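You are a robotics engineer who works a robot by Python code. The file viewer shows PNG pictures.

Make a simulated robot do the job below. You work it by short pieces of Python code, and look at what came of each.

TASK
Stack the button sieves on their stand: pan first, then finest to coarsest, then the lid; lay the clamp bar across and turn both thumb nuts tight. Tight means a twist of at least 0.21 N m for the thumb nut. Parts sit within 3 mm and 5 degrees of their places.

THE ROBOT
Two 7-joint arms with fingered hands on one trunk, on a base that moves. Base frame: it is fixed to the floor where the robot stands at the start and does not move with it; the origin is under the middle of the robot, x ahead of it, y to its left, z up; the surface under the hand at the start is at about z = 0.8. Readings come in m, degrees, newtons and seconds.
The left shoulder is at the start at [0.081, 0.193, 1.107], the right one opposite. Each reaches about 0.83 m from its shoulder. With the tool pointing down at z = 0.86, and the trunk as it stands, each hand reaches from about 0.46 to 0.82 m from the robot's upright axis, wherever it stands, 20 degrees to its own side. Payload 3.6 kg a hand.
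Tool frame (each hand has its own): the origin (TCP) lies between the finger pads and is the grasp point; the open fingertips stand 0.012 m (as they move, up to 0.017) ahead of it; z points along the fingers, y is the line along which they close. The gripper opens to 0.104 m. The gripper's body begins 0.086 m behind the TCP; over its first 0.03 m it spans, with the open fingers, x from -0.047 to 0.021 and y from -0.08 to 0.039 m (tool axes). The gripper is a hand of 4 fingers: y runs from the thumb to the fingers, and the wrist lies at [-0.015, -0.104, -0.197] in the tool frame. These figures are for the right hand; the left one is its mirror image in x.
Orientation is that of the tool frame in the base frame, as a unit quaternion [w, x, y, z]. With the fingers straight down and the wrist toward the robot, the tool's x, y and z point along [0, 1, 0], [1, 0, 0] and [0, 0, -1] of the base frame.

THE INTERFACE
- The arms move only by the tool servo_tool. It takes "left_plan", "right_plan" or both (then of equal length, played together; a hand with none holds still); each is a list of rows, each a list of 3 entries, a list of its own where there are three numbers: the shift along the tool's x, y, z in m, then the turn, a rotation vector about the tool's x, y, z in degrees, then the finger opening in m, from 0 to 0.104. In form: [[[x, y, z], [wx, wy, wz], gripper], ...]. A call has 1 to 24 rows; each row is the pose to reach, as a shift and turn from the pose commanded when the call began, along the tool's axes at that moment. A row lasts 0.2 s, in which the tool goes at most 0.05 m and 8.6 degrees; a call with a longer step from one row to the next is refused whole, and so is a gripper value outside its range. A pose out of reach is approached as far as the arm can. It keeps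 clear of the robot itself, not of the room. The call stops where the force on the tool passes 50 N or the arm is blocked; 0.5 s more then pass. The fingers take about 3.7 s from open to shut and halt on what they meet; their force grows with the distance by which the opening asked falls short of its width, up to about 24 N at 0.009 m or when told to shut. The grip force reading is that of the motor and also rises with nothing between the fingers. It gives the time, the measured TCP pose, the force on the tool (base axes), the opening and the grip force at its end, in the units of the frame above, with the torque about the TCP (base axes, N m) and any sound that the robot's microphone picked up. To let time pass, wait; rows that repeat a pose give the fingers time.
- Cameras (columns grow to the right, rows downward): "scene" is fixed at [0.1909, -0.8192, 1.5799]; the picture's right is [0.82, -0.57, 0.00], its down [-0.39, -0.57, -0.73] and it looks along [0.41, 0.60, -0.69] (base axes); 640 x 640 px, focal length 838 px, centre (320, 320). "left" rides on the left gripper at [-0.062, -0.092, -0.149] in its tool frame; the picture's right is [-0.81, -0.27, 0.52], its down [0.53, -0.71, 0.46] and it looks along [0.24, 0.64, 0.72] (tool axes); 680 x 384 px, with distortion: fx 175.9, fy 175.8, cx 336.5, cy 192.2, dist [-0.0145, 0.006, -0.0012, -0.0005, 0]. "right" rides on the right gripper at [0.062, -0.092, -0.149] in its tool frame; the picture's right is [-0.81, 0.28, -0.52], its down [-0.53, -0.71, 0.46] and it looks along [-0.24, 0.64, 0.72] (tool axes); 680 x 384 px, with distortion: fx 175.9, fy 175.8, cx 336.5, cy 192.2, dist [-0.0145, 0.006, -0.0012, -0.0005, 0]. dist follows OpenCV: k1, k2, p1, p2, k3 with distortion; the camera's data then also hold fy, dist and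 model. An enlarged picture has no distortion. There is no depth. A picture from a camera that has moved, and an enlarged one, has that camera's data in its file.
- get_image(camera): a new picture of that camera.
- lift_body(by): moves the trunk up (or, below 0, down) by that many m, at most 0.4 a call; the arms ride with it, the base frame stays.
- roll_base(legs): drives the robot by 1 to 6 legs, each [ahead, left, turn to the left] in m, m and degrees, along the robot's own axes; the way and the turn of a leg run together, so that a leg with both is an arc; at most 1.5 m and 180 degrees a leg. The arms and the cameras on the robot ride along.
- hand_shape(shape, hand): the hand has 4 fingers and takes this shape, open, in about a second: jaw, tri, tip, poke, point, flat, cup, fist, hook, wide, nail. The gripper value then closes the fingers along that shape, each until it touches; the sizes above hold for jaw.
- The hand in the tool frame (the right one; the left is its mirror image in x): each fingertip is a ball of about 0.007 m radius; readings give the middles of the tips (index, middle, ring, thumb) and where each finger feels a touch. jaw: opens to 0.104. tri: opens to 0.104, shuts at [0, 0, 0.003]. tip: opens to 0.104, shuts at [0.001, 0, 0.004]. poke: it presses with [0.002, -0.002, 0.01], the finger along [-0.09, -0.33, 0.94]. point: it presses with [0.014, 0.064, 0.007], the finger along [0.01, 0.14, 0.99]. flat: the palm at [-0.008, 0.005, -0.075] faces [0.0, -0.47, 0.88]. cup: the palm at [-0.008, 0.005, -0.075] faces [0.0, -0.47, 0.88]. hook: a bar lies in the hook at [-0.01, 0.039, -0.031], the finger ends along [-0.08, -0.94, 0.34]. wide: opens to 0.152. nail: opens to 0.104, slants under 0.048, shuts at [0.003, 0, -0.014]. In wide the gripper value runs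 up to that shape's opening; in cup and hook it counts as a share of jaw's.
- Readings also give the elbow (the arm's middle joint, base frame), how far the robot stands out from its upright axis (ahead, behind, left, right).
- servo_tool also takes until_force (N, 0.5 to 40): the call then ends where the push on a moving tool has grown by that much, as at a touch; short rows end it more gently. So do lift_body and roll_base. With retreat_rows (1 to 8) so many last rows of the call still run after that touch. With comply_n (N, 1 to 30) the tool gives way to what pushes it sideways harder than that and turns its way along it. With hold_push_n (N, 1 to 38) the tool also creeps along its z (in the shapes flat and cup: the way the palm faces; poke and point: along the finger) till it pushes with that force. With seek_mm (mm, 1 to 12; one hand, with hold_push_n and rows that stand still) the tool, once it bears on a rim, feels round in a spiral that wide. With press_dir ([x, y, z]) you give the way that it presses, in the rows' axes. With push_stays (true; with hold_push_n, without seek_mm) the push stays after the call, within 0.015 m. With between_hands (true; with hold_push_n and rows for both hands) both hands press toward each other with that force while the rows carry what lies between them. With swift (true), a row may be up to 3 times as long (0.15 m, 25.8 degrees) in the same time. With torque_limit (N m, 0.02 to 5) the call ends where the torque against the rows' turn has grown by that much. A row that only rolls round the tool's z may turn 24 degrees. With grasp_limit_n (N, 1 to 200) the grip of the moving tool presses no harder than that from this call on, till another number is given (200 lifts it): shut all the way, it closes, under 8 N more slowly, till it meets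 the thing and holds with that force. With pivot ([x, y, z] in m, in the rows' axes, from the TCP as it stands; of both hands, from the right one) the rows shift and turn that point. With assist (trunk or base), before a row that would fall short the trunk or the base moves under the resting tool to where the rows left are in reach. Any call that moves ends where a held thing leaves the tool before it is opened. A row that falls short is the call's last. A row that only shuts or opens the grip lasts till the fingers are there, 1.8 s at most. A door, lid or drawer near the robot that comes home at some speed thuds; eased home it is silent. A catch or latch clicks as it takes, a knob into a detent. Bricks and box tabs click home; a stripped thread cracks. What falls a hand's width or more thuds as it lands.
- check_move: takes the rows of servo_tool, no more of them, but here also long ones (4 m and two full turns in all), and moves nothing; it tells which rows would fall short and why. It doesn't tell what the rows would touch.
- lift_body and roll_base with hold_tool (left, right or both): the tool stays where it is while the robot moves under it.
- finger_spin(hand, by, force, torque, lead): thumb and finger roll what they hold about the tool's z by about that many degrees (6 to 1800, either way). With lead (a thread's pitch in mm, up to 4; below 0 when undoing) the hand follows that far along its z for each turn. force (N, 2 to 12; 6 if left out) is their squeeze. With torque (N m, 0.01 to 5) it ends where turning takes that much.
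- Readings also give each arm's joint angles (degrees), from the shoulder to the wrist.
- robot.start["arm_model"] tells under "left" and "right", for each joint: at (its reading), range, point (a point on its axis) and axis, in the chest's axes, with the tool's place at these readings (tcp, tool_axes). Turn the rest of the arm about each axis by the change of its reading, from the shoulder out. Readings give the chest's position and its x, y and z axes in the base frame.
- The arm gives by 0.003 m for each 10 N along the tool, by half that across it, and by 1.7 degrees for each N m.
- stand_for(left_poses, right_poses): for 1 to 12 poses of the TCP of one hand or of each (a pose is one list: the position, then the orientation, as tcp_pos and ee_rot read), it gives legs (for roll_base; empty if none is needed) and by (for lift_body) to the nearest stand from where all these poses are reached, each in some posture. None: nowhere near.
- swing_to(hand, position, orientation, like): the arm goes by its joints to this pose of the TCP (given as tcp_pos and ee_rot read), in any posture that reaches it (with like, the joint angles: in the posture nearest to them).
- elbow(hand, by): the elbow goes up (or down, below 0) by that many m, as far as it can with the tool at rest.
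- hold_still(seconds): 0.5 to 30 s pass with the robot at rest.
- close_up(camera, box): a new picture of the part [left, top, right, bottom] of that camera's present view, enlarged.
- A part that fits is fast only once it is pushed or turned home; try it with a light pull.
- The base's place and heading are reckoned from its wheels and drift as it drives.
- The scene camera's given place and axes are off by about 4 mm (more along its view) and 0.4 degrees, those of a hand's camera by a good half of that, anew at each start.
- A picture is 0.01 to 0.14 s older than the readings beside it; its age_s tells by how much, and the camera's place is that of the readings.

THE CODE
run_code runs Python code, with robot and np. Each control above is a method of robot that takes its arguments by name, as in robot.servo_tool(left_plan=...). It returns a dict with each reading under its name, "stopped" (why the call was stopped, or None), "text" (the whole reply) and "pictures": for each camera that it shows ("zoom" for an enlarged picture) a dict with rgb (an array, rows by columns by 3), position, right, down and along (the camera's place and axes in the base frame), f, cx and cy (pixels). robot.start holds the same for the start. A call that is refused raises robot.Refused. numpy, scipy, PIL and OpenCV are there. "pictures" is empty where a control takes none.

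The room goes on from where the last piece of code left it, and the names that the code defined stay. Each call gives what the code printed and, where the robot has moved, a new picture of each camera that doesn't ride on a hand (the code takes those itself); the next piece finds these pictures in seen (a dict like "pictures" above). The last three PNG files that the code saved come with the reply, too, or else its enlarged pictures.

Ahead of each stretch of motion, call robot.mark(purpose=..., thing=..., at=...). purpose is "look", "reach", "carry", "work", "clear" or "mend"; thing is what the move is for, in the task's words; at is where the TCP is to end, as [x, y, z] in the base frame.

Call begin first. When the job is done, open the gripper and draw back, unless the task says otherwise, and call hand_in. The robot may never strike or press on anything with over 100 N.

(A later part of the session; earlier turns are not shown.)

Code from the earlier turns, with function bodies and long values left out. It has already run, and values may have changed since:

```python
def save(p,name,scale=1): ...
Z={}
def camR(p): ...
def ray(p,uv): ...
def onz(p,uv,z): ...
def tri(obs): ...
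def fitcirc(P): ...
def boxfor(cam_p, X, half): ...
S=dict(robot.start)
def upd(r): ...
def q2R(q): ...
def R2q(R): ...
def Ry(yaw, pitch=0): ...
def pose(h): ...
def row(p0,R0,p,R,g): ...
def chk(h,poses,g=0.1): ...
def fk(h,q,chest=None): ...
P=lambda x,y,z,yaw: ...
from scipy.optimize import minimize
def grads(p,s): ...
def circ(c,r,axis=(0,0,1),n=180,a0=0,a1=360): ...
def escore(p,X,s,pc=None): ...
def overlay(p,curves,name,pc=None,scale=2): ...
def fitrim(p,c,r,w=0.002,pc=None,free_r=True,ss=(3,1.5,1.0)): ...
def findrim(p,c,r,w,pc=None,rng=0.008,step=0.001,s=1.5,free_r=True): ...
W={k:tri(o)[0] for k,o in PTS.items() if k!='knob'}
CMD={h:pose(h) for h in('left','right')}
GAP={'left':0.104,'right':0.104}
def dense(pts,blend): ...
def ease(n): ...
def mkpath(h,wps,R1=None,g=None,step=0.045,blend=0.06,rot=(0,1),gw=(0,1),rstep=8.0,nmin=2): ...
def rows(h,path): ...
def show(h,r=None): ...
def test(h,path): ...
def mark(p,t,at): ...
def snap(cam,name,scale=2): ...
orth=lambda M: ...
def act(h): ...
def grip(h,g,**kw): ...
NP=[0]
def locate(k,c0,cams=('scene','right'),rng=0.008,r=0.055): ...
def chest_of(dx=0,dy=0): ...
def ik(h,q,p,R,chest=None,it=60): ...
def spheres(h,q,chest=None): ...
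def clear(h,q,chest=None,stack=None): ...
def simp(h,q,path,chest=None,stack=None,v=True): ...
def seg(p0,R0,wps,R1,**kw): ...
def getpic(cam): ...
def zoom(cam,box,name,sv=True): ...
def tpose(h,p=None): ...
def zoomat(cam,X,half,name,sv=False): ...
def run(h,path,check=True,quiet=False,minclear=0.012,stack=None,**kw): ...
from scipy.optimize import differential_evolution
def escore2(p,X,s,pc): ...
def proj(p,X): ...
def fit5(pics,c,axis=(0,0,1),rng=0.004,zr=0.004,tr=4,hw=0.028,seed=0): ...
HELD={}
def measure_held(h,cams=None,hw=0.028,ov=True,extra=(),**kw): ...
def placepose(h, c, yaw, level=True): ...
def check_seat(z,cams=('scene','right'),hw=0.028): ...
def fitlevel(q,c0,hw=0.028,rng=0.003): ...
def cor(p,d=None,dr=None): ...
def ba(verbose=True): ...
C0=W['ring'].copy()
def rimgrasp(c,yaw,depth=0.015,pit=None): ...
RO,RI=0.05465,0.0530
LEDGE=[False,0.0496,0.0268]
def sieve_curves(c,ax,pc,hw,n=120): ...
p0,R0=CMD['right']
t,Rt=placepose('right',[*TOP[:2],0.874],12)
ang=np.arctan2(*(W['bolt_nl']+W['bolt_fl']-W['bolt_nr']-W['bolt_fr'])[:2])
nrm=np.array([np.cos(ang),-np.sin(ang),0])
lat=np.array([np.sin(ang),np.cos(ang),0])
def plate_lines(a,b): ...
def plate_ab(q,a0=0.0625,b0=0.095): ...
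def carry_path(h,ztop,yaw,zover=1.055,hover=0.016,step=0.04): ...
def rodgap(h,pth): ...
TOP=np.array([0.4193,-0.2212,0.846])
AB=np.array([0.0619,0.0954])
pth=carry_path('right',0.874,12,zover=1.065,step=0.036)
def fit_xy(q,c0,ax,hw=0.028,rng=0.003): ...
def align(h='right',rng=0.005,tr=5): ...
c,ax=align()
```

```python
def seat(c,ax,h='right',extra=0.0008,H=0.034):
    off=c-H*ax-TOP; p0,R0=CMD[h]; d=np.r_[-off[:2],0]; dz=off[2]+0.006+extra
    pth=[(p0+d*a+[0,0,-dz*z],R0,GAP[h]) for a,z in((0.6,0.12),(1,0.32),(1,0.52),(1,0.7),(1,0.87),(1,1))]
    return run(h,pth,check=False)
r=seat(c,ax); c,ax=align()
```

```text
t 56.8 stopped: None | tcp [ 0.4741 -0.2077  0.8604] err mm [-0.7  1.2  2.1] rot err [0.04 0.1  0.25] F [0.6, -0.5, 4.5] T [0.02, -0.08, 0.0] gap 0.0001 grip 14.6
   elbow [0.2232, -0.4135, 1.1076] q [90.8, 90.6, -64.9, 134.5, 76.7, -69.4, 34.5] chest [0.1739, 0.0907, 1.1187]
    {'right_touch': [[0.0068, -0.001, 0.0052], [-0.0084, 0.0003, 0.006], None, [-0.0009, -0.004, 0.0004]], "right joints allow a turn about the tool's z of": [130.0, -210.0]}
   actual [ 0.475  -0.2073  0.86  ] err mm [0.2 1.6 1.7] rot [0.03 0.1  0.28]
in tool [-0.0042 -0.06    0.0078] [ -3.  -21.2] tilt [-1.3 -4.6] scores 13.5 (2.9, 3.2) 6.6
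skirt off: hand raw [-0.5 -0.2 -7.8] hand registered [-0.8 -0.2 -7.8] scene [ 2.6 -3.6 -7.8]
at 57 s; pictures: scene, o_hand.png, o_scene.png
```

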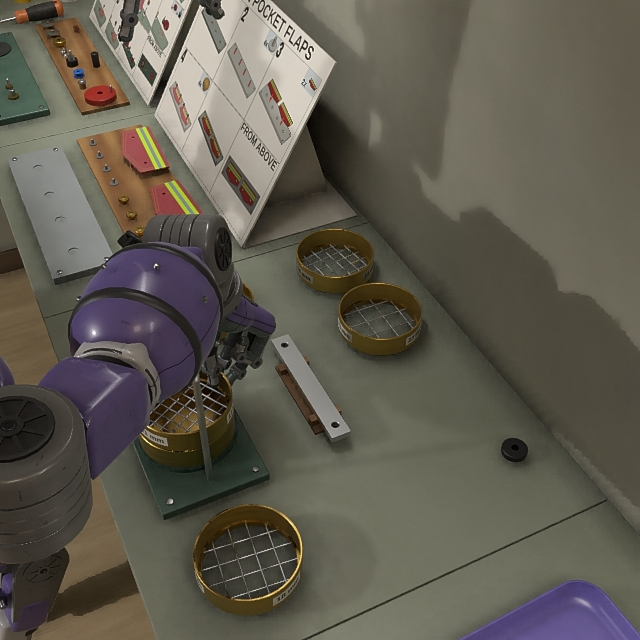

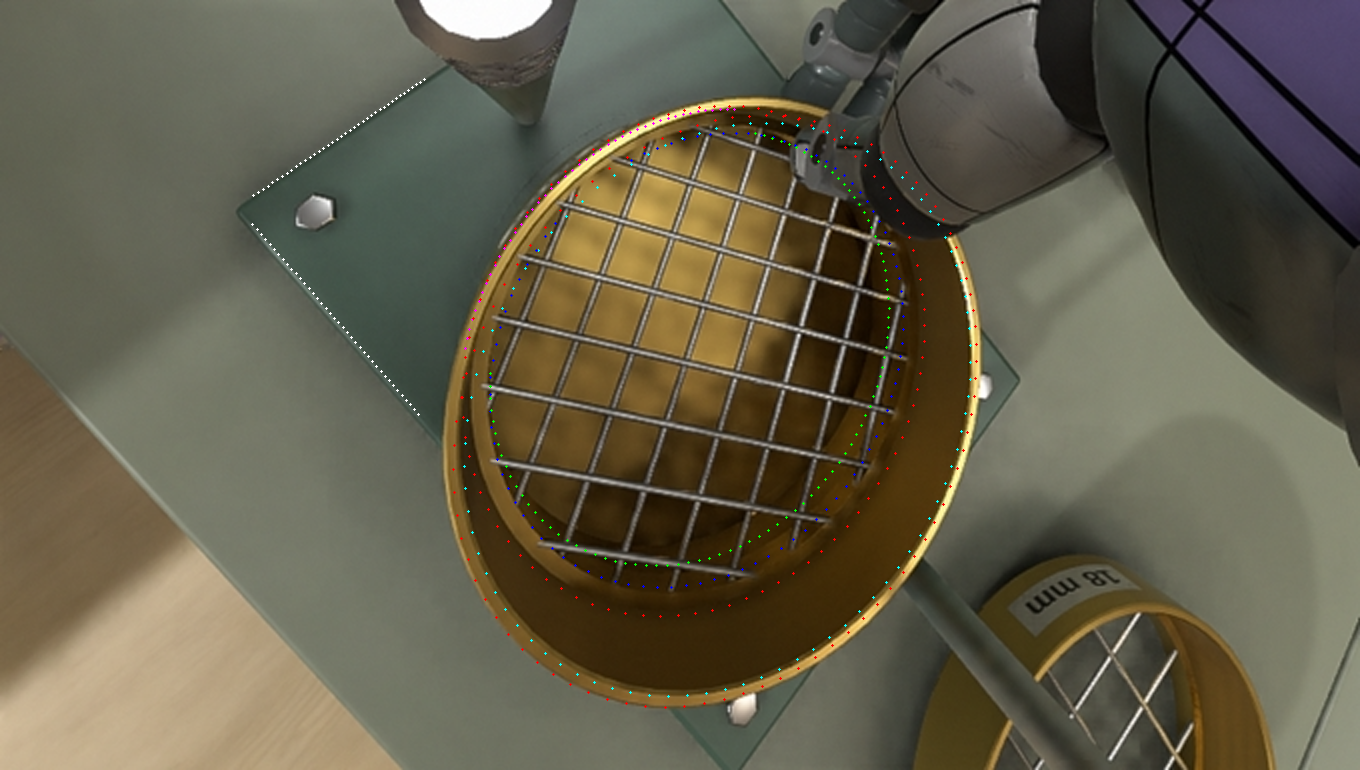

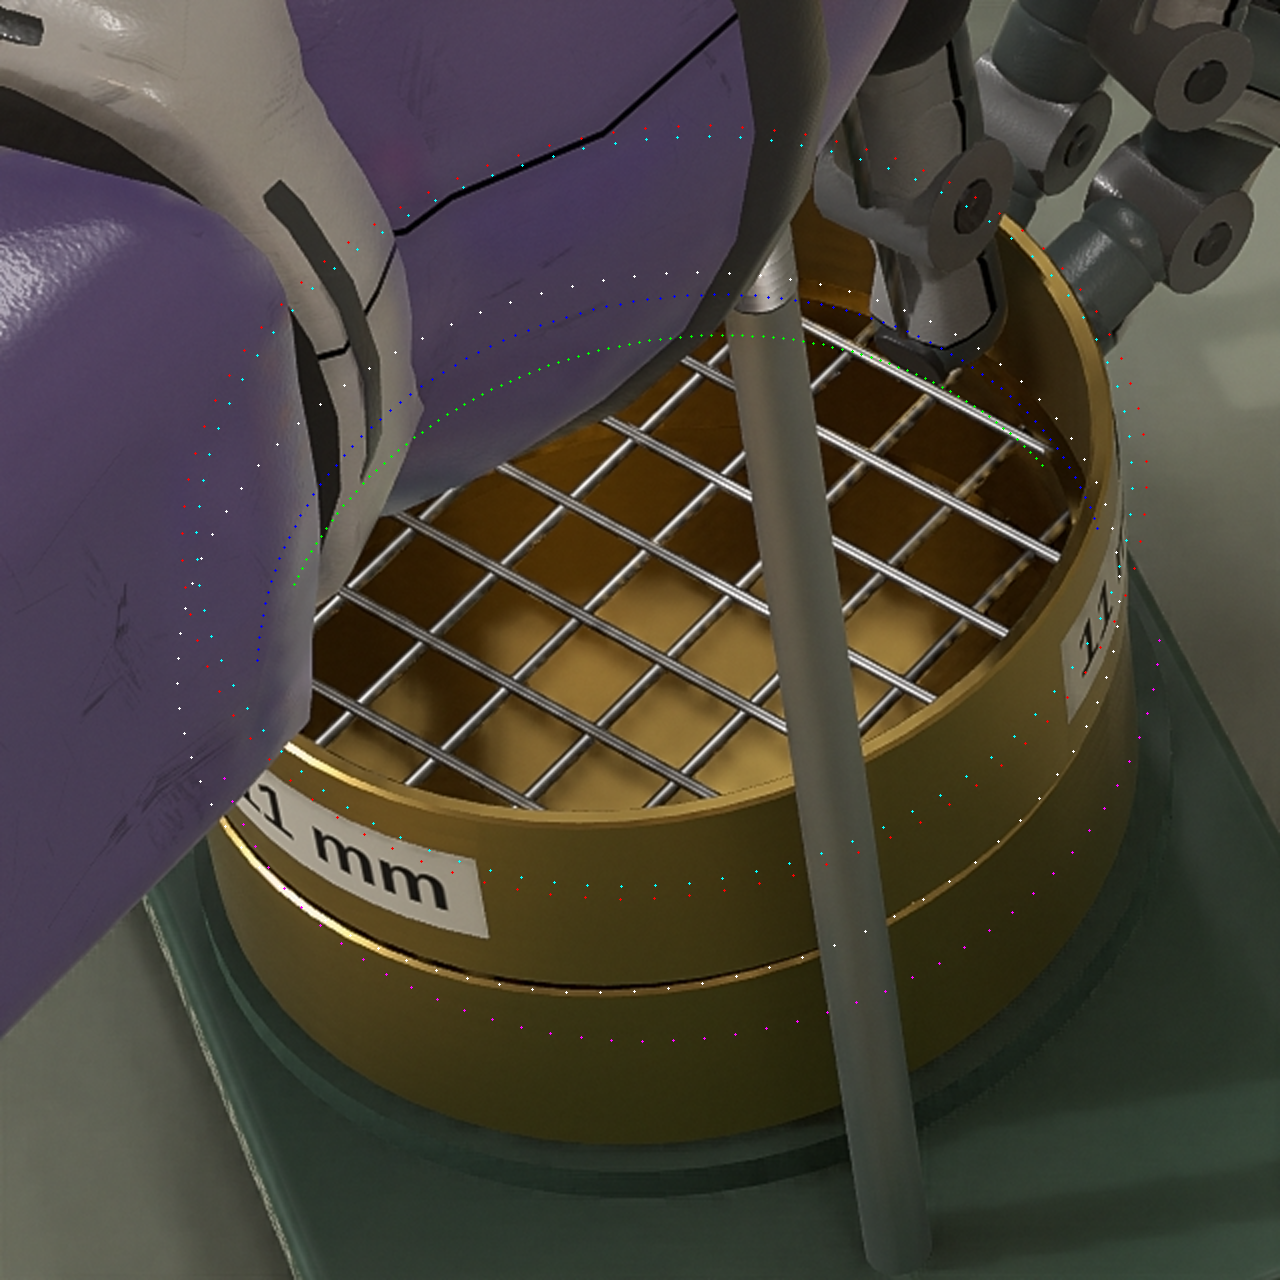

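```python
def fit5(pics,c,axis=(0,0,1),rng=0.004,zr=0.004,tr=4,hw=0.028,seed=0):
    pcs=[cor(p) for p in pics]; axis=np.array(axis,float); x0=np.r_[np.array(c)*1000,0,0]
    def un(x):
        ax=axis+np.array([x[3],x[4],0])/57.3; return x[:3]/1000,ax/np.linalg.norm(ax)
    def sc(x,s,n=120):
        cc,ax=un(x); return -sum(w*escore2(p,X,s,pc) for p,pc in zip(pics,pcs) for X,w in sieve_curves(cc,ax,pc,hw if p['cam']=='scene' else 0,n))
    hwid=np.array([rng*1000,rng*1000,zr*1000,tr,tr])
    o=differential_evolution(sc,list(zip(x0-hwid,x0+hwid)),args=(2.0,60),popsize=10,maxiter=45,tol=1e-4,seed=seed,polish=False,x0=x0); best=None
    for x,ss in((o.x,(1.3,0.8)),(x0,(3,2,1.3,0.8))):
        for s in ss:
            o=minimize(sc,x,args=(s,),method='Nelder-Mead',options=dict(initial_simplex=np.vstack([x,x+np.eye(5)*0.3*s]),xatol=0.03,fatol=1e-3)); x=o.x
        if best is None or o.fun<best.fun: best=o
    return (*un(best.x),-best.fun)
mark('clear','11 mm sieve',CMD['right'][0]+[0,0,0.12])
r=grip('right',0.026)
def check_seat(z,cams=('scene','right'),hw=0.028):
    c0=np.array([*TOP[:2],z]); NP[0]+=1; out=[]
    for cam in cams:
        q=zoomat(cam,c0,0.075,'%s_%d'%(cam,NP[0]))
        c2,ax2,sc2=fitlevel(q,c0,hw if cam=='scene' else 0)
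        c,ax,sc=fit5([q],c2,rng=0.003,zr=0.003,tr=4,hw=hw)
        print(cam,'free',((c-c0)*1000).round(1),np.degrees(ax[:2]).round(1),round(sc,2),'| level',((c2-c0)*1000).round(1),round(sc2,2)); out.append(c2)
        overlay(q,[X for X,_ in sieve_curves(c2,ax2,cor(q),hw,90)],'o_%s.png'%cam,pc=cor(q))
    return out
o=check_seat(0.874)
```

```text
t 59.0 stopped: None | tcp [ 0.4742 -0.2077  0.8606] err mm [-0.6  1.2  2.3] rot err [0.17 0.28 0.15] F [-0.6, -0.8, 0.7] T [0.01, 0.0, 0.0] gap 0.0263 grip 0.1
   elbow [0.2202, -0.4129, 1.1047] q [90.8, 90.4, -64.8, 134.3, 76.9, -69.8, 34.4] chest [0.174, 0.0907, 1.1186]
    {'left_mean force': [0.1, -0.1, 0.16], 'right_mean force': [-0.08, 0.01, 0.2], "right joints allow a turn about the tool's z of": [130.0, -210.0]}
   actual [ 0.4745 -0.2087  0.8604] err mm [-0.3  0.2  2.1] rot [-0.    0.3   0.37]
scene free [ 1.7  2.4 -2.6] [-0.3  0.1] 9.74 | level [0.9 0.5 0. ] 9.79
right free [-0.3 -0.8 -0.2] [-0.  -0.3] 13.6 | level [-0.2 -0.6  0. ] 13.25
at 59 s; pictures: scene, o_scene.png, o_right.png
```

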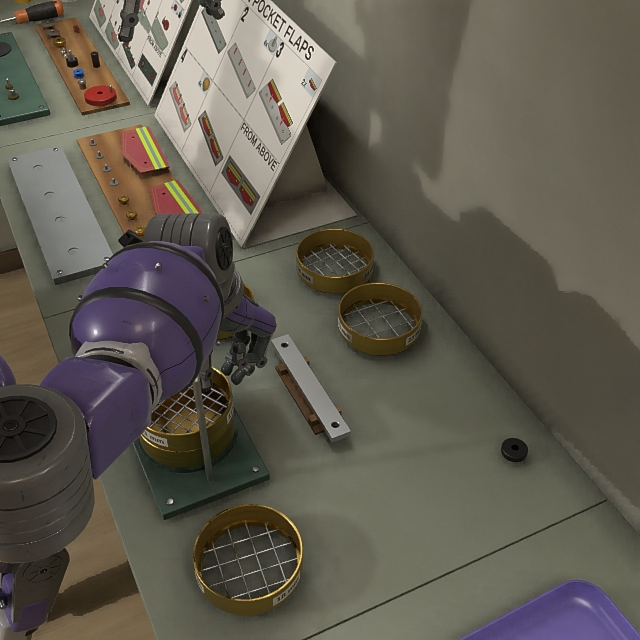

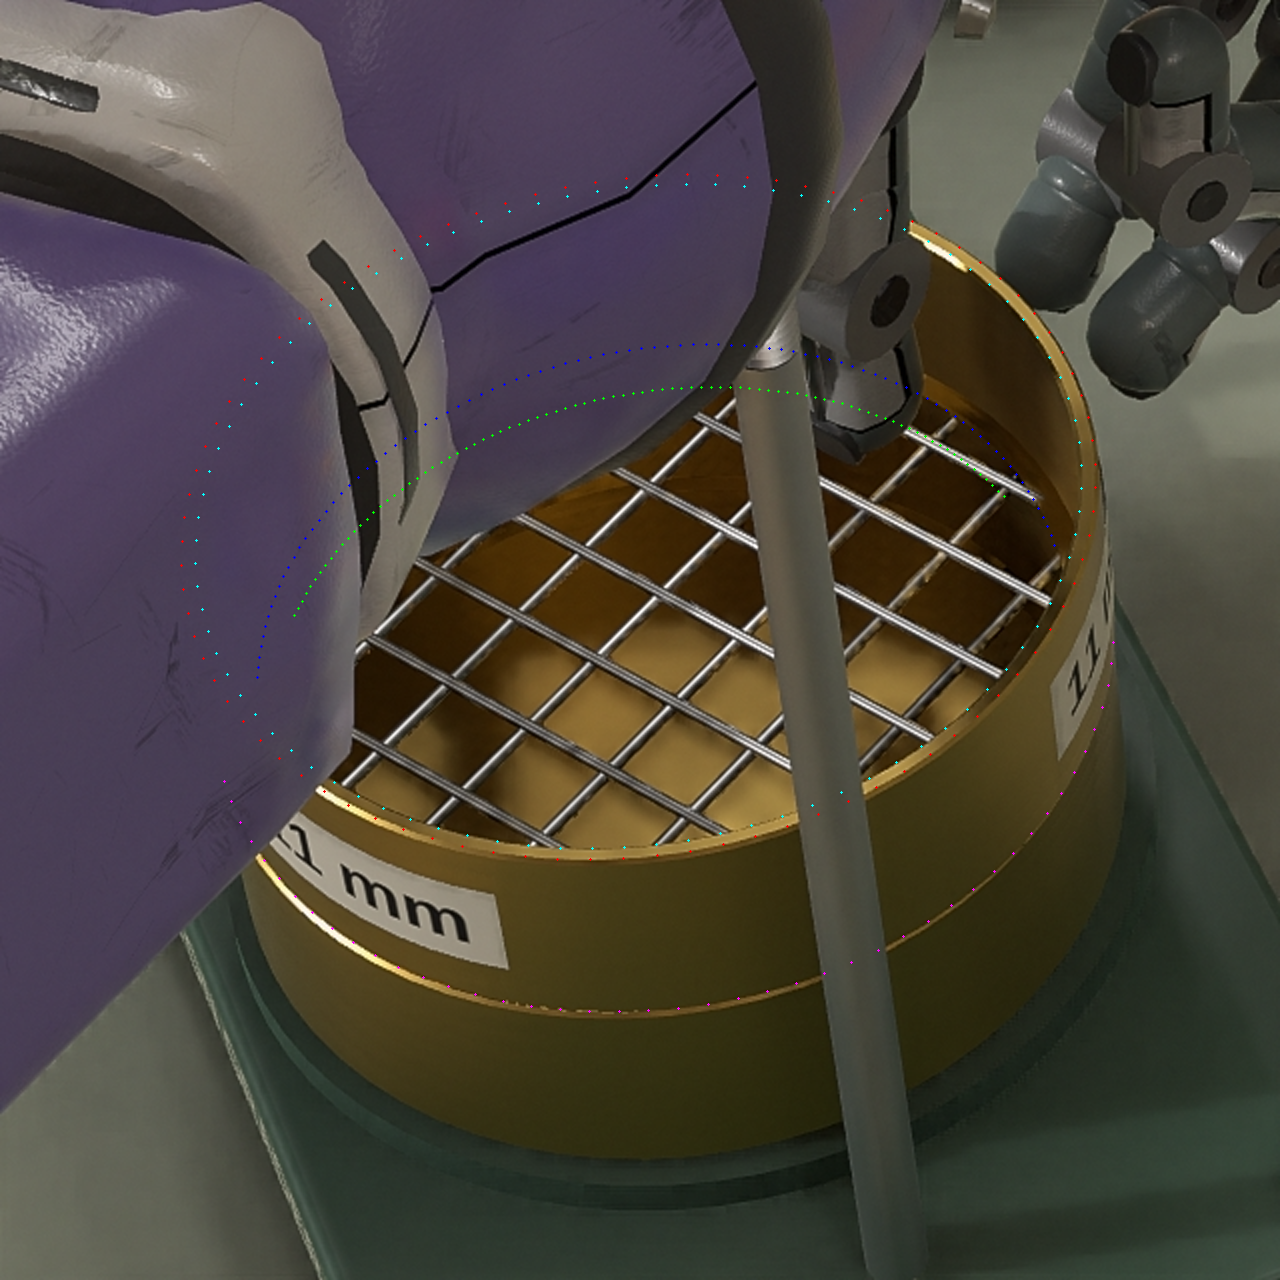

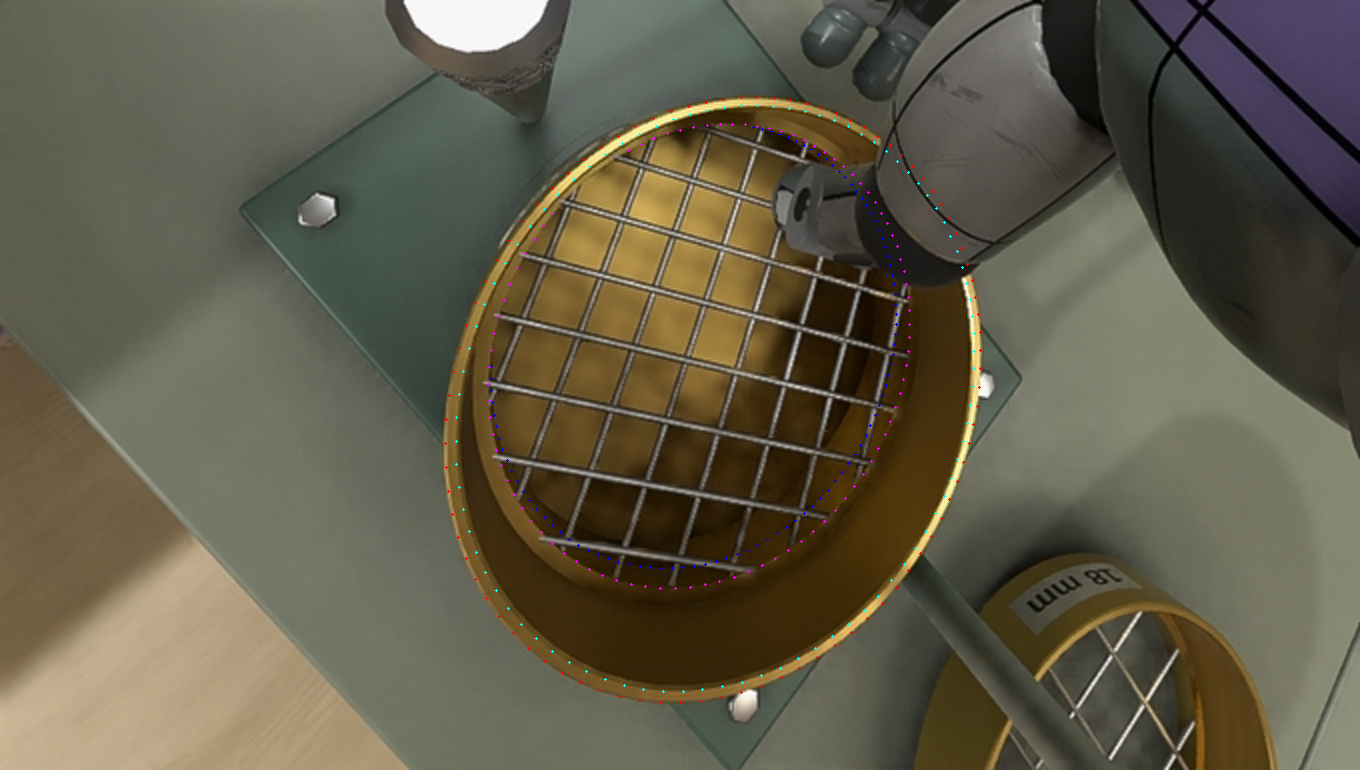

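```python
TOP=np.array([0.4200,-0.2209,0.874])
print('wall d',[float(onz(cor(Z[n]),uv,0.80)@nrm) for n,uv in [('zPan',(330,0)),('zPan',(638,360)),('zA',(335,0)),('zA',(638,350))]],W['s14']@nrm,W['s23']@nrm)
p0,R0=CMD['right']
g,R=rimgrasp(W['s14'],-58,0.015,pit=15); hv=g-nrm*0.02; hv[2]=0.91
pth=mkpath('right',[p0+[0.003,0,0.085],[0.60,-0.20,0.96],hv],R,0.021,step=0.04,blend=0.06,rot=(0.22,0.95))
test('right',pth); simp('right',S['right_joint angles'],pth)
mark('reach','14 mm sieve',g)
r=run('right',pth)
```

```text
wall d [0.8393054283269302, 0.8382910624123247, 0.8398862810763201, 0.8396568667047104] 0.7395510779717943 0.7393318353443729
15 rows: every row is in reach
right fingertips at the last pose, as now bent (base frame): [[0.765, -0.123, 0.901], [0.749, -0.133, 0.901], [0.73, -0.132, 0.966], [0.736, -0.095, 0.913]]
   end [ 0.748 -0.114  0.91 ] q [ 111.   30.  -66.   73.   52. -106.   91.] elbow [ 0.473 -0.235  1.065] min clear 0.001 max err 0.0001
Traceback (most recent call last):
  File "code53", line 9, in <module>
    r=run('right',pth)
  File "code33", line 30, in run
    if mc<minclear: raise Exception('clearance %.3f'%mc)
                    ^^^^^^^^^^^^^^^^^^^^^^^^^^^^^^^^^^^^
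Exception: clearance 0.001
at 59 s; pictures: scene
```

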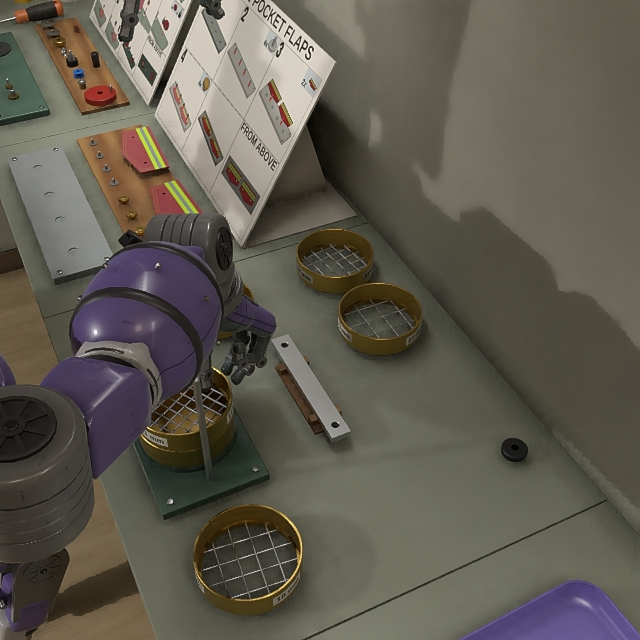

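```python
mid=np.array([0.61,-0.20,0.96]); Rm=Ry(-25,16)
pth=mkpath('right',[p0+[0.003,0,0.085],mid],Rm,0.021,step=0.04,blend=0.06,rot=(0.35,1))
q=simp('right',S['right_joint angles'],pth)
for j1 in(125,135,145):
    q2,e=ik('right',q+np.array([1,0,-1,0,0,0,0])*(j1-q[0]),mid,Rm); print(j1,q2.round(),fk('right',q2)[2][3]); simp('right',q2,seg(mid,Rm,[hv,g],R))
r=run('right',pth)
```

```text
end [ 0.61 -0.2   0.96] q [ 107.   63.  -57.  111.   70. -102.   65.] elbow [ 0.353 -0.369  1.08 ] min clear 0.032 max err 0.0001
125 [121.  66. -75. 111.  75. -95.  68.] [ 0.3459 -0.3748  1.1115]
   end [ 0.768 -0.117  0.821] q [111.  28. -83.  63.  59. -89.  94.] elbow [ 0.476 -0.223  1.057] min clear 0.029 max err 0.0001
135 [129.  67. -85. 111.  77. -92.  69.] [ 0.3424 -0.376   1.1277]
   end [ 0.768 -0.117  0.821] q [116.  29. -92.  63.  65. -85.  96.] elbow [ 0.479 -0.224  1.075] min clear 0.04 max err 0.0001
145 [137.  67. -95. 111.  79. -89.  69.] [ 0.3395 -0.376   1.1436]
   end [ 0.768 -0.117  0.821] q [ 120.   28. -100.   63.   71.  -81.   97.] elbow [ 0.481 -0.223  1.092] min clear 0.052 max err 0.0001
t 61.4 stopped: None | tcp [ 0.6109 -0.1991  0.9597] err mm [ 0.9  0.9 -0.3] rot err [-0.2   0.02  0.13] F [0.5, -1.6, 0.1] T [0.02, -0.01, -0.01] gap 0.0226 grip 0.1
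   elbow [0.3532, -0.3659, 1.0856] q [107.1, 63.3, -57.8, 111.3, 70.0, -102.1, 65.8] chest [0.1735, 0.0902, 1.1185]
    {"right joints allow a turn about the tool's z of": [120.0, -140.0]}
   actual [ 0.6097 -0.1991  0.9589] err mm [-0.3  0.9 -1.1] rot [-0.06  0.09  0.13]
at 61 s; pictures: scene
```

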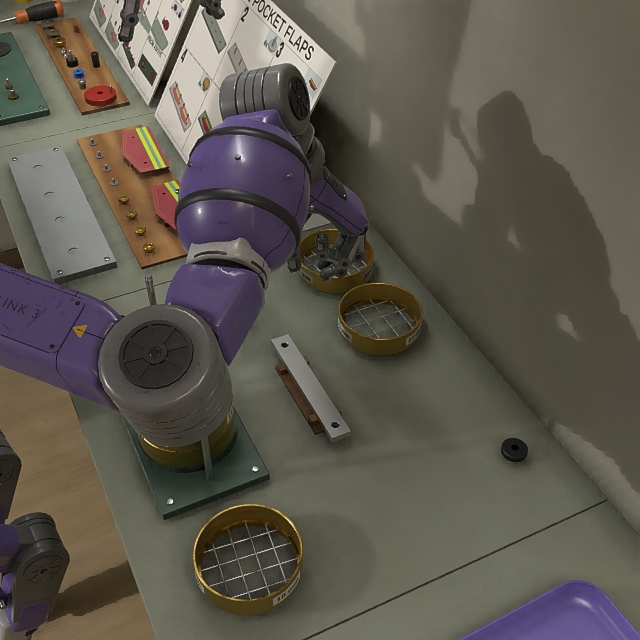

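```python
r=upd(robot.elbow(hand='right',by=0.09)); show('right',r); act('right')
pth=mkpath('right',[hv],R,0.021,step=0.04,rot=(0,0.9)); simp('right',S['right_joint angles'],pth+[(g,R,0)])
r=run('right',pth); print(S['right_fingertips'])
p,Ra=tpose('right')
a=zoomat('scene',p+Ra@[0,0.02,-0.04],0.06,'zF',False); b=zoomat('left',p+Ra@[0,0.02,-0.04],0.07,'lF',False); c_=zoomat('right',p+Ra@[0,0.03,-0.03],0.05,'rF',False)
grid=[np.array([p+Ra@[x,y,z] for z in np.arange(-0.09,0.011,0.002)]) for x,y in((-0.01,0.04),(-0.01,0.05),(-0.01,0.06),(0.009,0.05))]
for n_ in('zF','lF','rF'): overlay(Z[n_],grid,n_+'.png',pc=cor(Z[n_]))
```

```text
t 63.0 stopped: None | tcp [ 0.6107 -0.1991  0.96  ] err mm [0.7 0.9 0. ] rot err [-0.2   0.02  0.13] F [-0.2, 0.0, -0.1] T [-0.03, 0.0, -0.02] gap 0.0226 grip 0.1
   elbow [0.3349, -0.3755, 1.171] q [149.8, 65.3, -110.7, 111.4, 82.3, -83.0, 70.4] chest [0.1734, 0.0903, 1.1187]
   actual [ 0.6095 -0.199   0.959 ] err mm [-0.5  1.  -1. ] rot [-0.12  0.07  0.2 ]
   end [ 0.768 -0.117  0.821] q [ 126.   26. -114.   63.   81.  -75.   99.] elbow [ 0.484 -0.215  1.118] min clear 0.069 max err 0.0001
t 64.7 stopped: None | tcp [ 0.7471 -0.1132  0.9091] err mm [-0.8  0.3 -0.9] rot err [ 0.03  0.13 -0.02] F [-0.1, -0.3, 0.8] T [-0.04, 0.02, 0.02] gap 0.0226 grip 0.0
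   elbow [0.4691, -0.237, 1.1666] q [135.7, 30.9, -110.3, 72.9, 83.3, -84.3, 99.9] chest [0.1726, 0.0906, 1.12]
    {"right joints allow a turn about the tool's z of": [40.0, -130.0]}
   actual [ 0.7482 -0.1135  0.9104] err mm [0.4 0.  0.4] rot [0.05 0.06 0.11]
[[0.0079, 0.0175, 0.0048], [-0.0094, 0.0177, 0.0038], [-0.0251, -0.0066, -0.0564], [0.0004, -0.0193, 0.0026]]
at 65 s; pictures: scene, zF.png, lF.png, rF.png
```

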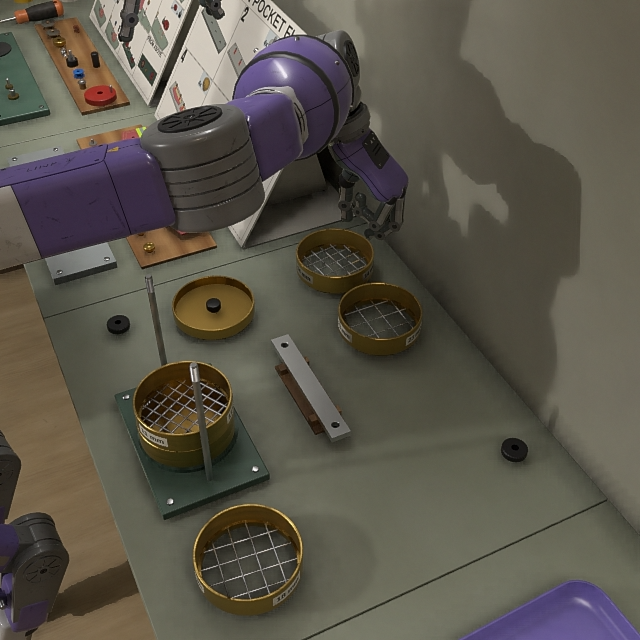

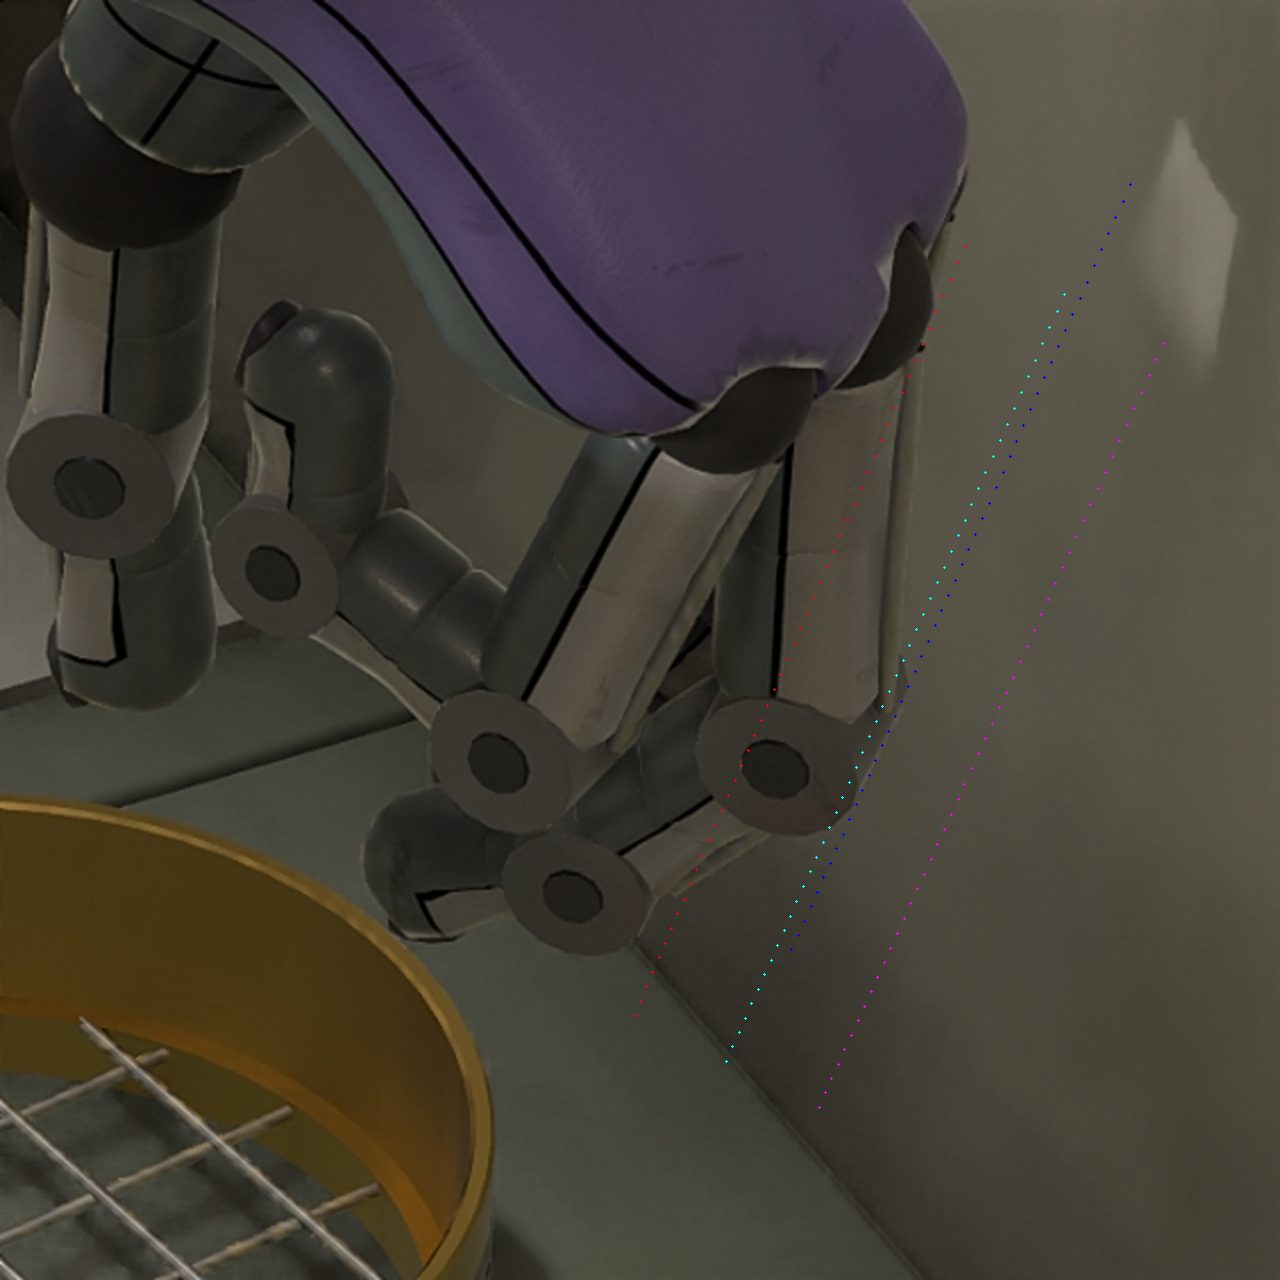

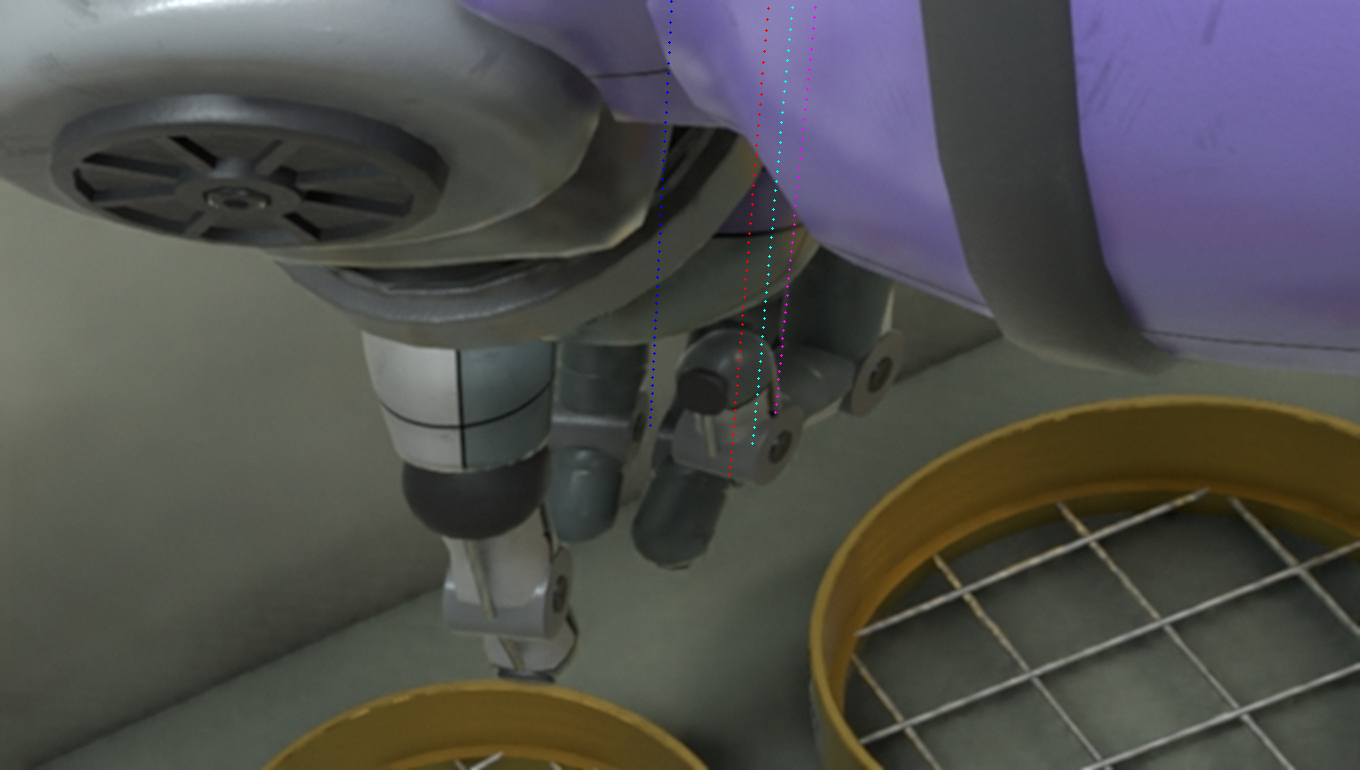

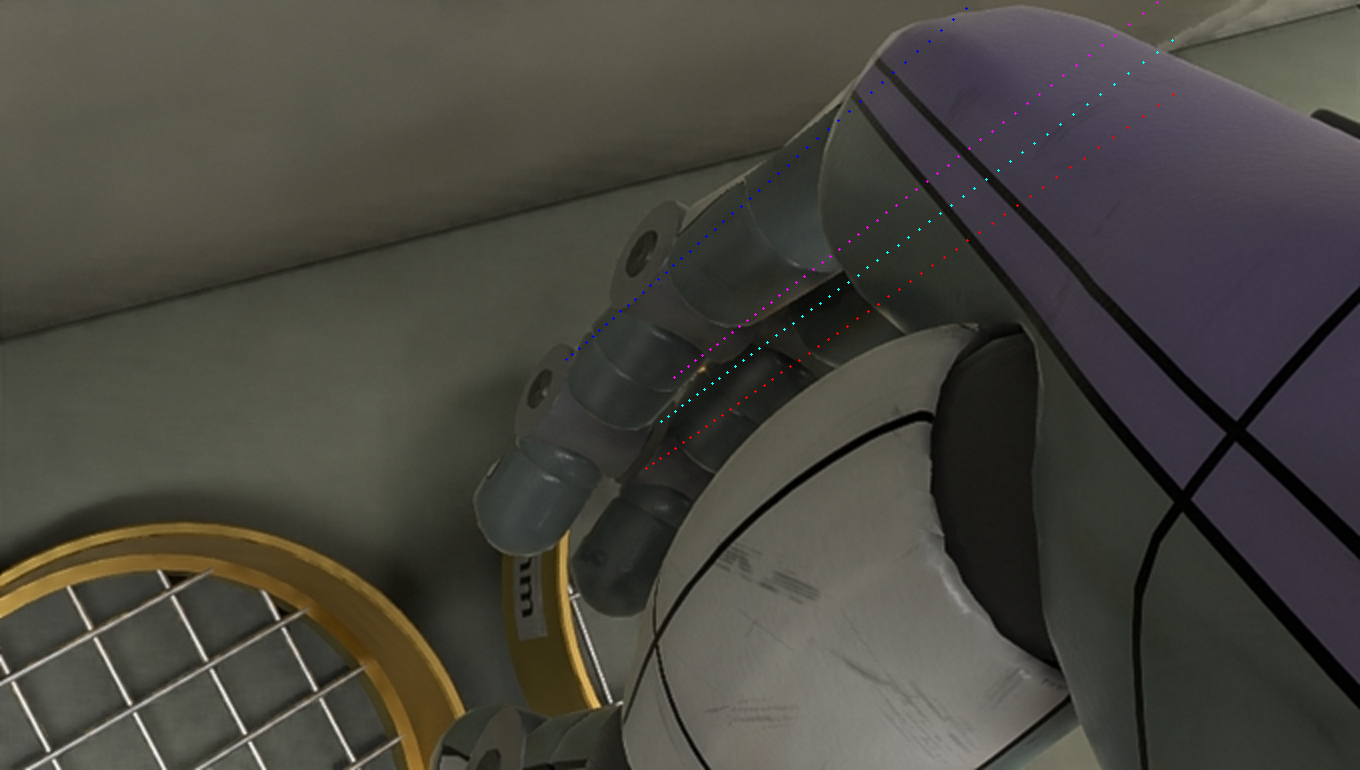

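```python
X,e=tri([(cor(Z['zF']),(497/2,762/2)),(cor(Z['lF']),(879/2,372/2))]); print('ring PIP face',Ra.T@(X-p),e)
def onx(q,uv,x):
    o,d=ray(cor(q),uv); o=Ra.T@(o-p); d=Ra.T@d; return o+d*(x-o[0])/d[0]
print('mid DIP',onx(Z['zF'],(573/2,895/2),-0.02),'mid PIP',onx(Z['zF'],(775/2,768/2),-0.022))
print('idx PIP',onx(Z['rF'],(642/2,252/2),0.016),'idx DIP',onx(Z['rF'],(540/2,387/2),0.016))
rp=Ra.T@(X-p); mp=onx(Z['zF'],(775/2,768/2),-0.022); md=onx(Z['zF'],(573/2,895/2),-0.02); ip=onx(Z['rF'],(642/2,252/2),0.016)
for k,nb in(('s14','s23'),):
  for pit in(13,15):
    for yaw in(-58,-54,-50,-46):
        g,R=rimgrasp(W[k],yaw,0.015,pit=pit); out=[]
        for pt in(rp,mp,md):
            D=circ(pt,0.008,axis=(1,0,0),n=24)@R.T+g
            out.append(min(np.hypot(max(0,np.linalg.norm((x-W[nb])[:2])-0.055),max(0,x[2]-0.834)) for x in D))
        wl=0.8393-max((circ(ip,0.009,axis=(1,0,0),n=24)@R.T+g)@nrm); wl2=0.8393-(g+R@[0.02,0.039,-0.075])@nrm
        print(pit,yaw,(np.array(out)*1000).round(1),'wall',round(wl*1000,1),round(wl2*1000,1))
o=locate('s14',W['s14'],cams=('right',),rng=0.003)
```

```text
ring PIP face [-0.0385  0.0215 -0.0353] [np.float64(0.0), np.float64(0.0)]
mid DIP [-0.02    0.031  -0.0089] mid PIP [-0.022   0.044  -0.0356]
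idx PIP [ 0.016   0.0437 -0.0245] idx DIP [ 0.016   0.0305 -0.0041]
13 -58 [ 9.  11.7 12.8] wall 13.5 11.9
13 -54 [ 9.1 18.7 19.4] wall 8.4 7.2
13 -50 [11.6 25.8 25.8] wall 3.9 2.9
13 -46 [16.1 32.9 31.6] wall -0.2 -0.9
15 -58 [ 7.9 11.2 12.8] wall 13.1 10.4
15 -54 [ 8.  18.4 19.4] wall 8.1 5.5
15 -50 [10.8 25.6 25.8] wall 3.5 1.2
15 -46 [15.6 32.8 31.6] wall -0.7 -2.7
s14 right_29 [ 0.7388 -0.0697  0.8339] 9.4
at 65 s; pictures: o_right.png
```

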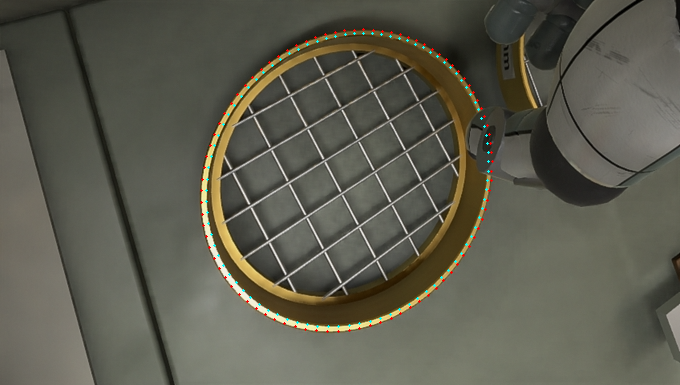

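```python
W['s14']=W['s14']+[0.0004,-0.0003,0]
g,R=rimgrasp(W['s14'],-57,0.0155,pit=15)
mark('reach','14 mm sieve',g)
r=run('right',mkpath('right',[g+[0,0,0.045],g],R,step=0.025,blend=0.025,rot=(0,0.5)))
assert np.linalg.norm(r['right_contact_force'])<3.5
r=grip('right',0.0,grasp_limit_n=14)
HELD['right']=(R.T@(W['s14']-g),R.T@[0,0,1.])
c,ax=measure_held('right',cams=('right',))
```

```text
t 66.4 stopped: None | tcp [ 0.7667 -0.1166  0.8211] err mm [-2.1 -0.2  0.2] rot err [ 0.09 -0.04 -0.45] F [0.4, -0.1, 0.0] T [0.0, 0.01, 0.02] gap 0.0226 grip 0.0
   elbow [0.4852, -0.2158, 1.1146] q [126.0, 26.6, -112.6, 63.4, 80.1, -74.9, 98.1] chest [0.1727, 0.0905, 1.1195]
    {"right joints allow a turn about the tool's z of": [30.0, -120.0]}
   actual [ 0.7685 -0.1158  0.8203] err mm [-0.3  0.6 -0.6] rot [ 0.08 -0.01 -0.04]
t 68.3 stopped: None | tcp [ 0.7665 -0.1169  0.8213] err mm [-2.3 -0.5  0.4] rot err [-0.02 -0.08 -0.45] F [-0.7, 0.2, 0.2] T [-0.08, -0.02, -0.01] gap 0.0 grip 14.0
   elbow [0.4855, -0.2151, 1.1166] q [126.0, 26.6, -112.7, 63.5, 80.0, -75.0, 98.3] chest [0.1726, 0.0905, 1.1195]
    {'left_mean force': [0.2, -0.07, -0.15], 'right_mean force': [-0.08, 0.01, -0.05], 'right_touch': [[0.0072, -0.0003, 0.0037], [-0.0047, 0.0002, 0.0078], None, [-0.0004, -0.0016, 0.002]], "right joints allow a turn about the tool's z of": [30.0, -120.0]}
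   actual [ 0.769  -0.1162  0.8206] err mm [ 0.1  0.2 -0.3] rot [ 0.02  0.01 -0.19]
held centre [ 0.741  -0.0677  0.834 ] tilt deg [-0.14 -0.31] in tool [ 0.0027 -0.0575  0.0016] tilt in tool [ -0.28 -14.84] 15.1
at 68 s; pictures: scene, o_right.png
```

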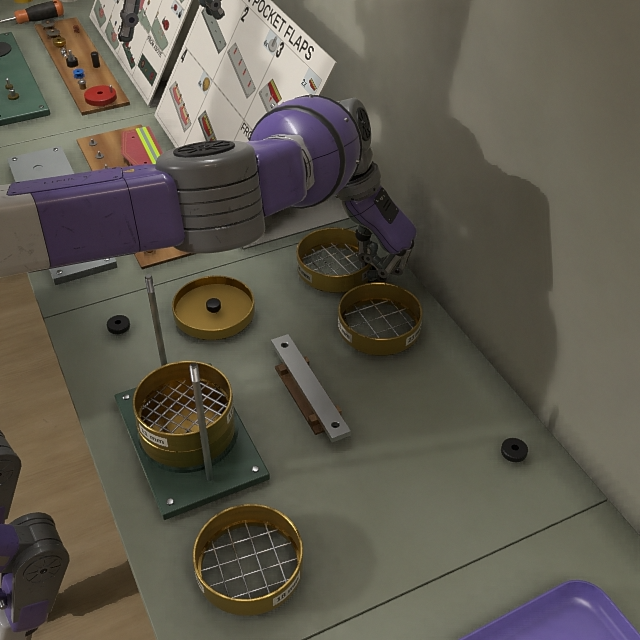

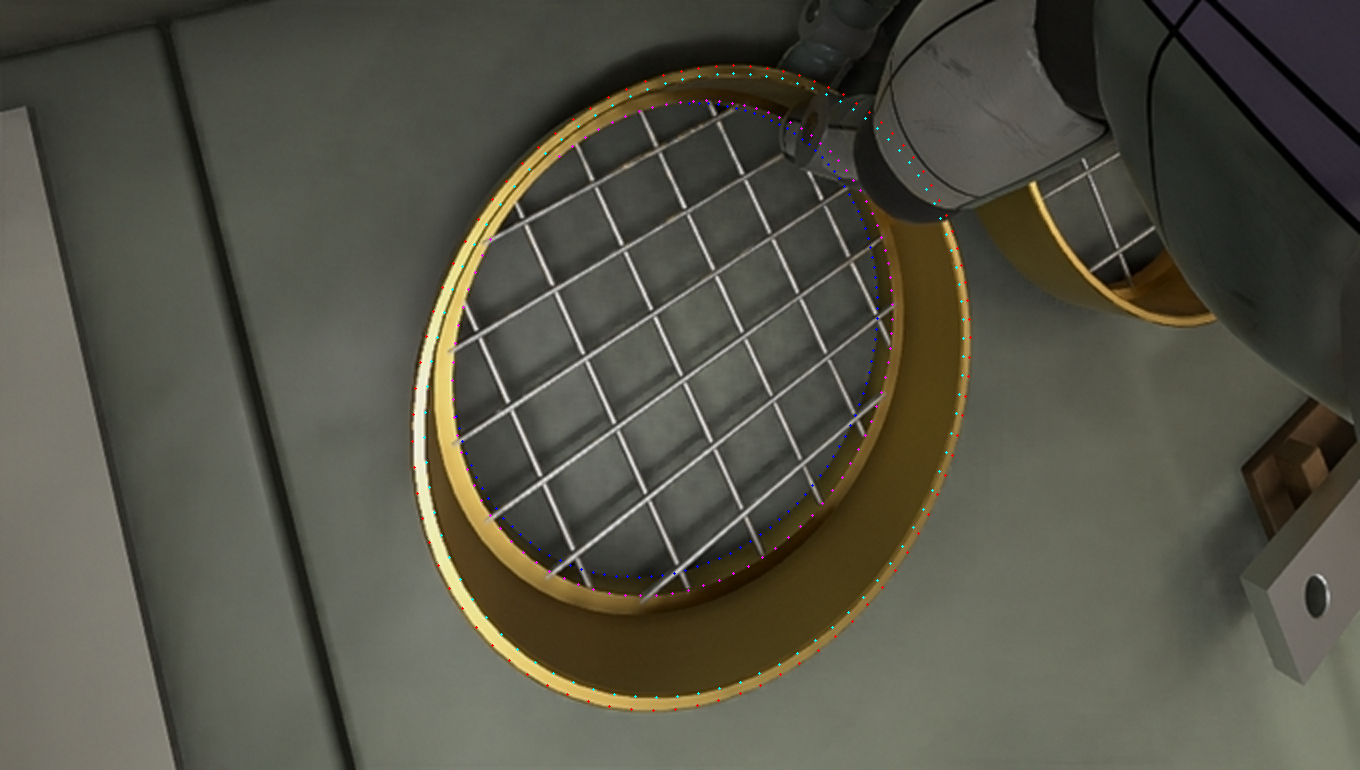

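```python
print(S['right_fingertips'])
p0,R0=CMD['right']
t,Rt=placepose('right',[*TOP[:2],0.902],-5)
mark('carry','14 mm sieve',t)
r=run('right',[(p0+[-z*z*6,0,z],R0,0.0) for z in (0.004,0.014,0.028,0.042,0.05)],check=False); print(S['right_fingertips'])
c,ax=measure_held('right',cams=('right',),rng=0.008,zr=0.007,tr=7)
zoomat('scene',c,0.075,'zG',True)
```

```text
[[0.008, 0.005, 0.0034], [-0.0079, 0.0038, 0.0037], [-0.0247, -0.0071, -0.0614], [0.0013, -0.0068, 0.0023]]
t 69.8 stopped: None | tcp [ 0.7542 -0.1157  0.8699] err mm [ 0.4  0.7 -1. ] rot err [ 0.02 -0.18 -0.46] F [-0.4, 0.1, -1.4] T [-0.03, -0.03, 0.01] gap 0.0 grip 14.2
   elbow [0.4729, -0.234, 1.1454] q [132.5, 29.8, -112.7, 70.8, 82.1, -79.5, 99.8] chest [0.1742, 0.0904, 1.1183]
    {'right_touch': [[0.0072, -0.0004, 0.0052], [-0.0051, 0.0004, 0.0083], None, [0.0006, -0.0023, 0.001]], "right joints allow a turn about the tool's z of": [40.0, -130.0]}
   actual [ 0.755  -0.116   0.8699] err mm [ 1.1  0.4 -1. ] rot [-0.09  0.   -0.2 ]
[[0.008, 0.005, 0.0034], [-0.0079, 0.0038, 0.0037], [-0.0255, -0.0048, -0.0661], [0.0013, -0.0068, 0.0023]]
held centre [ 0.7269 -0.0672  0.8819] tilt deg [-0.73  0.52] in tool [ 0.0029 -0.0575  0.0029] tilt in tool [ -0.38 -15.75] 15.1
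at 70 s; pictures: scene, o_right.png, zG.png
```

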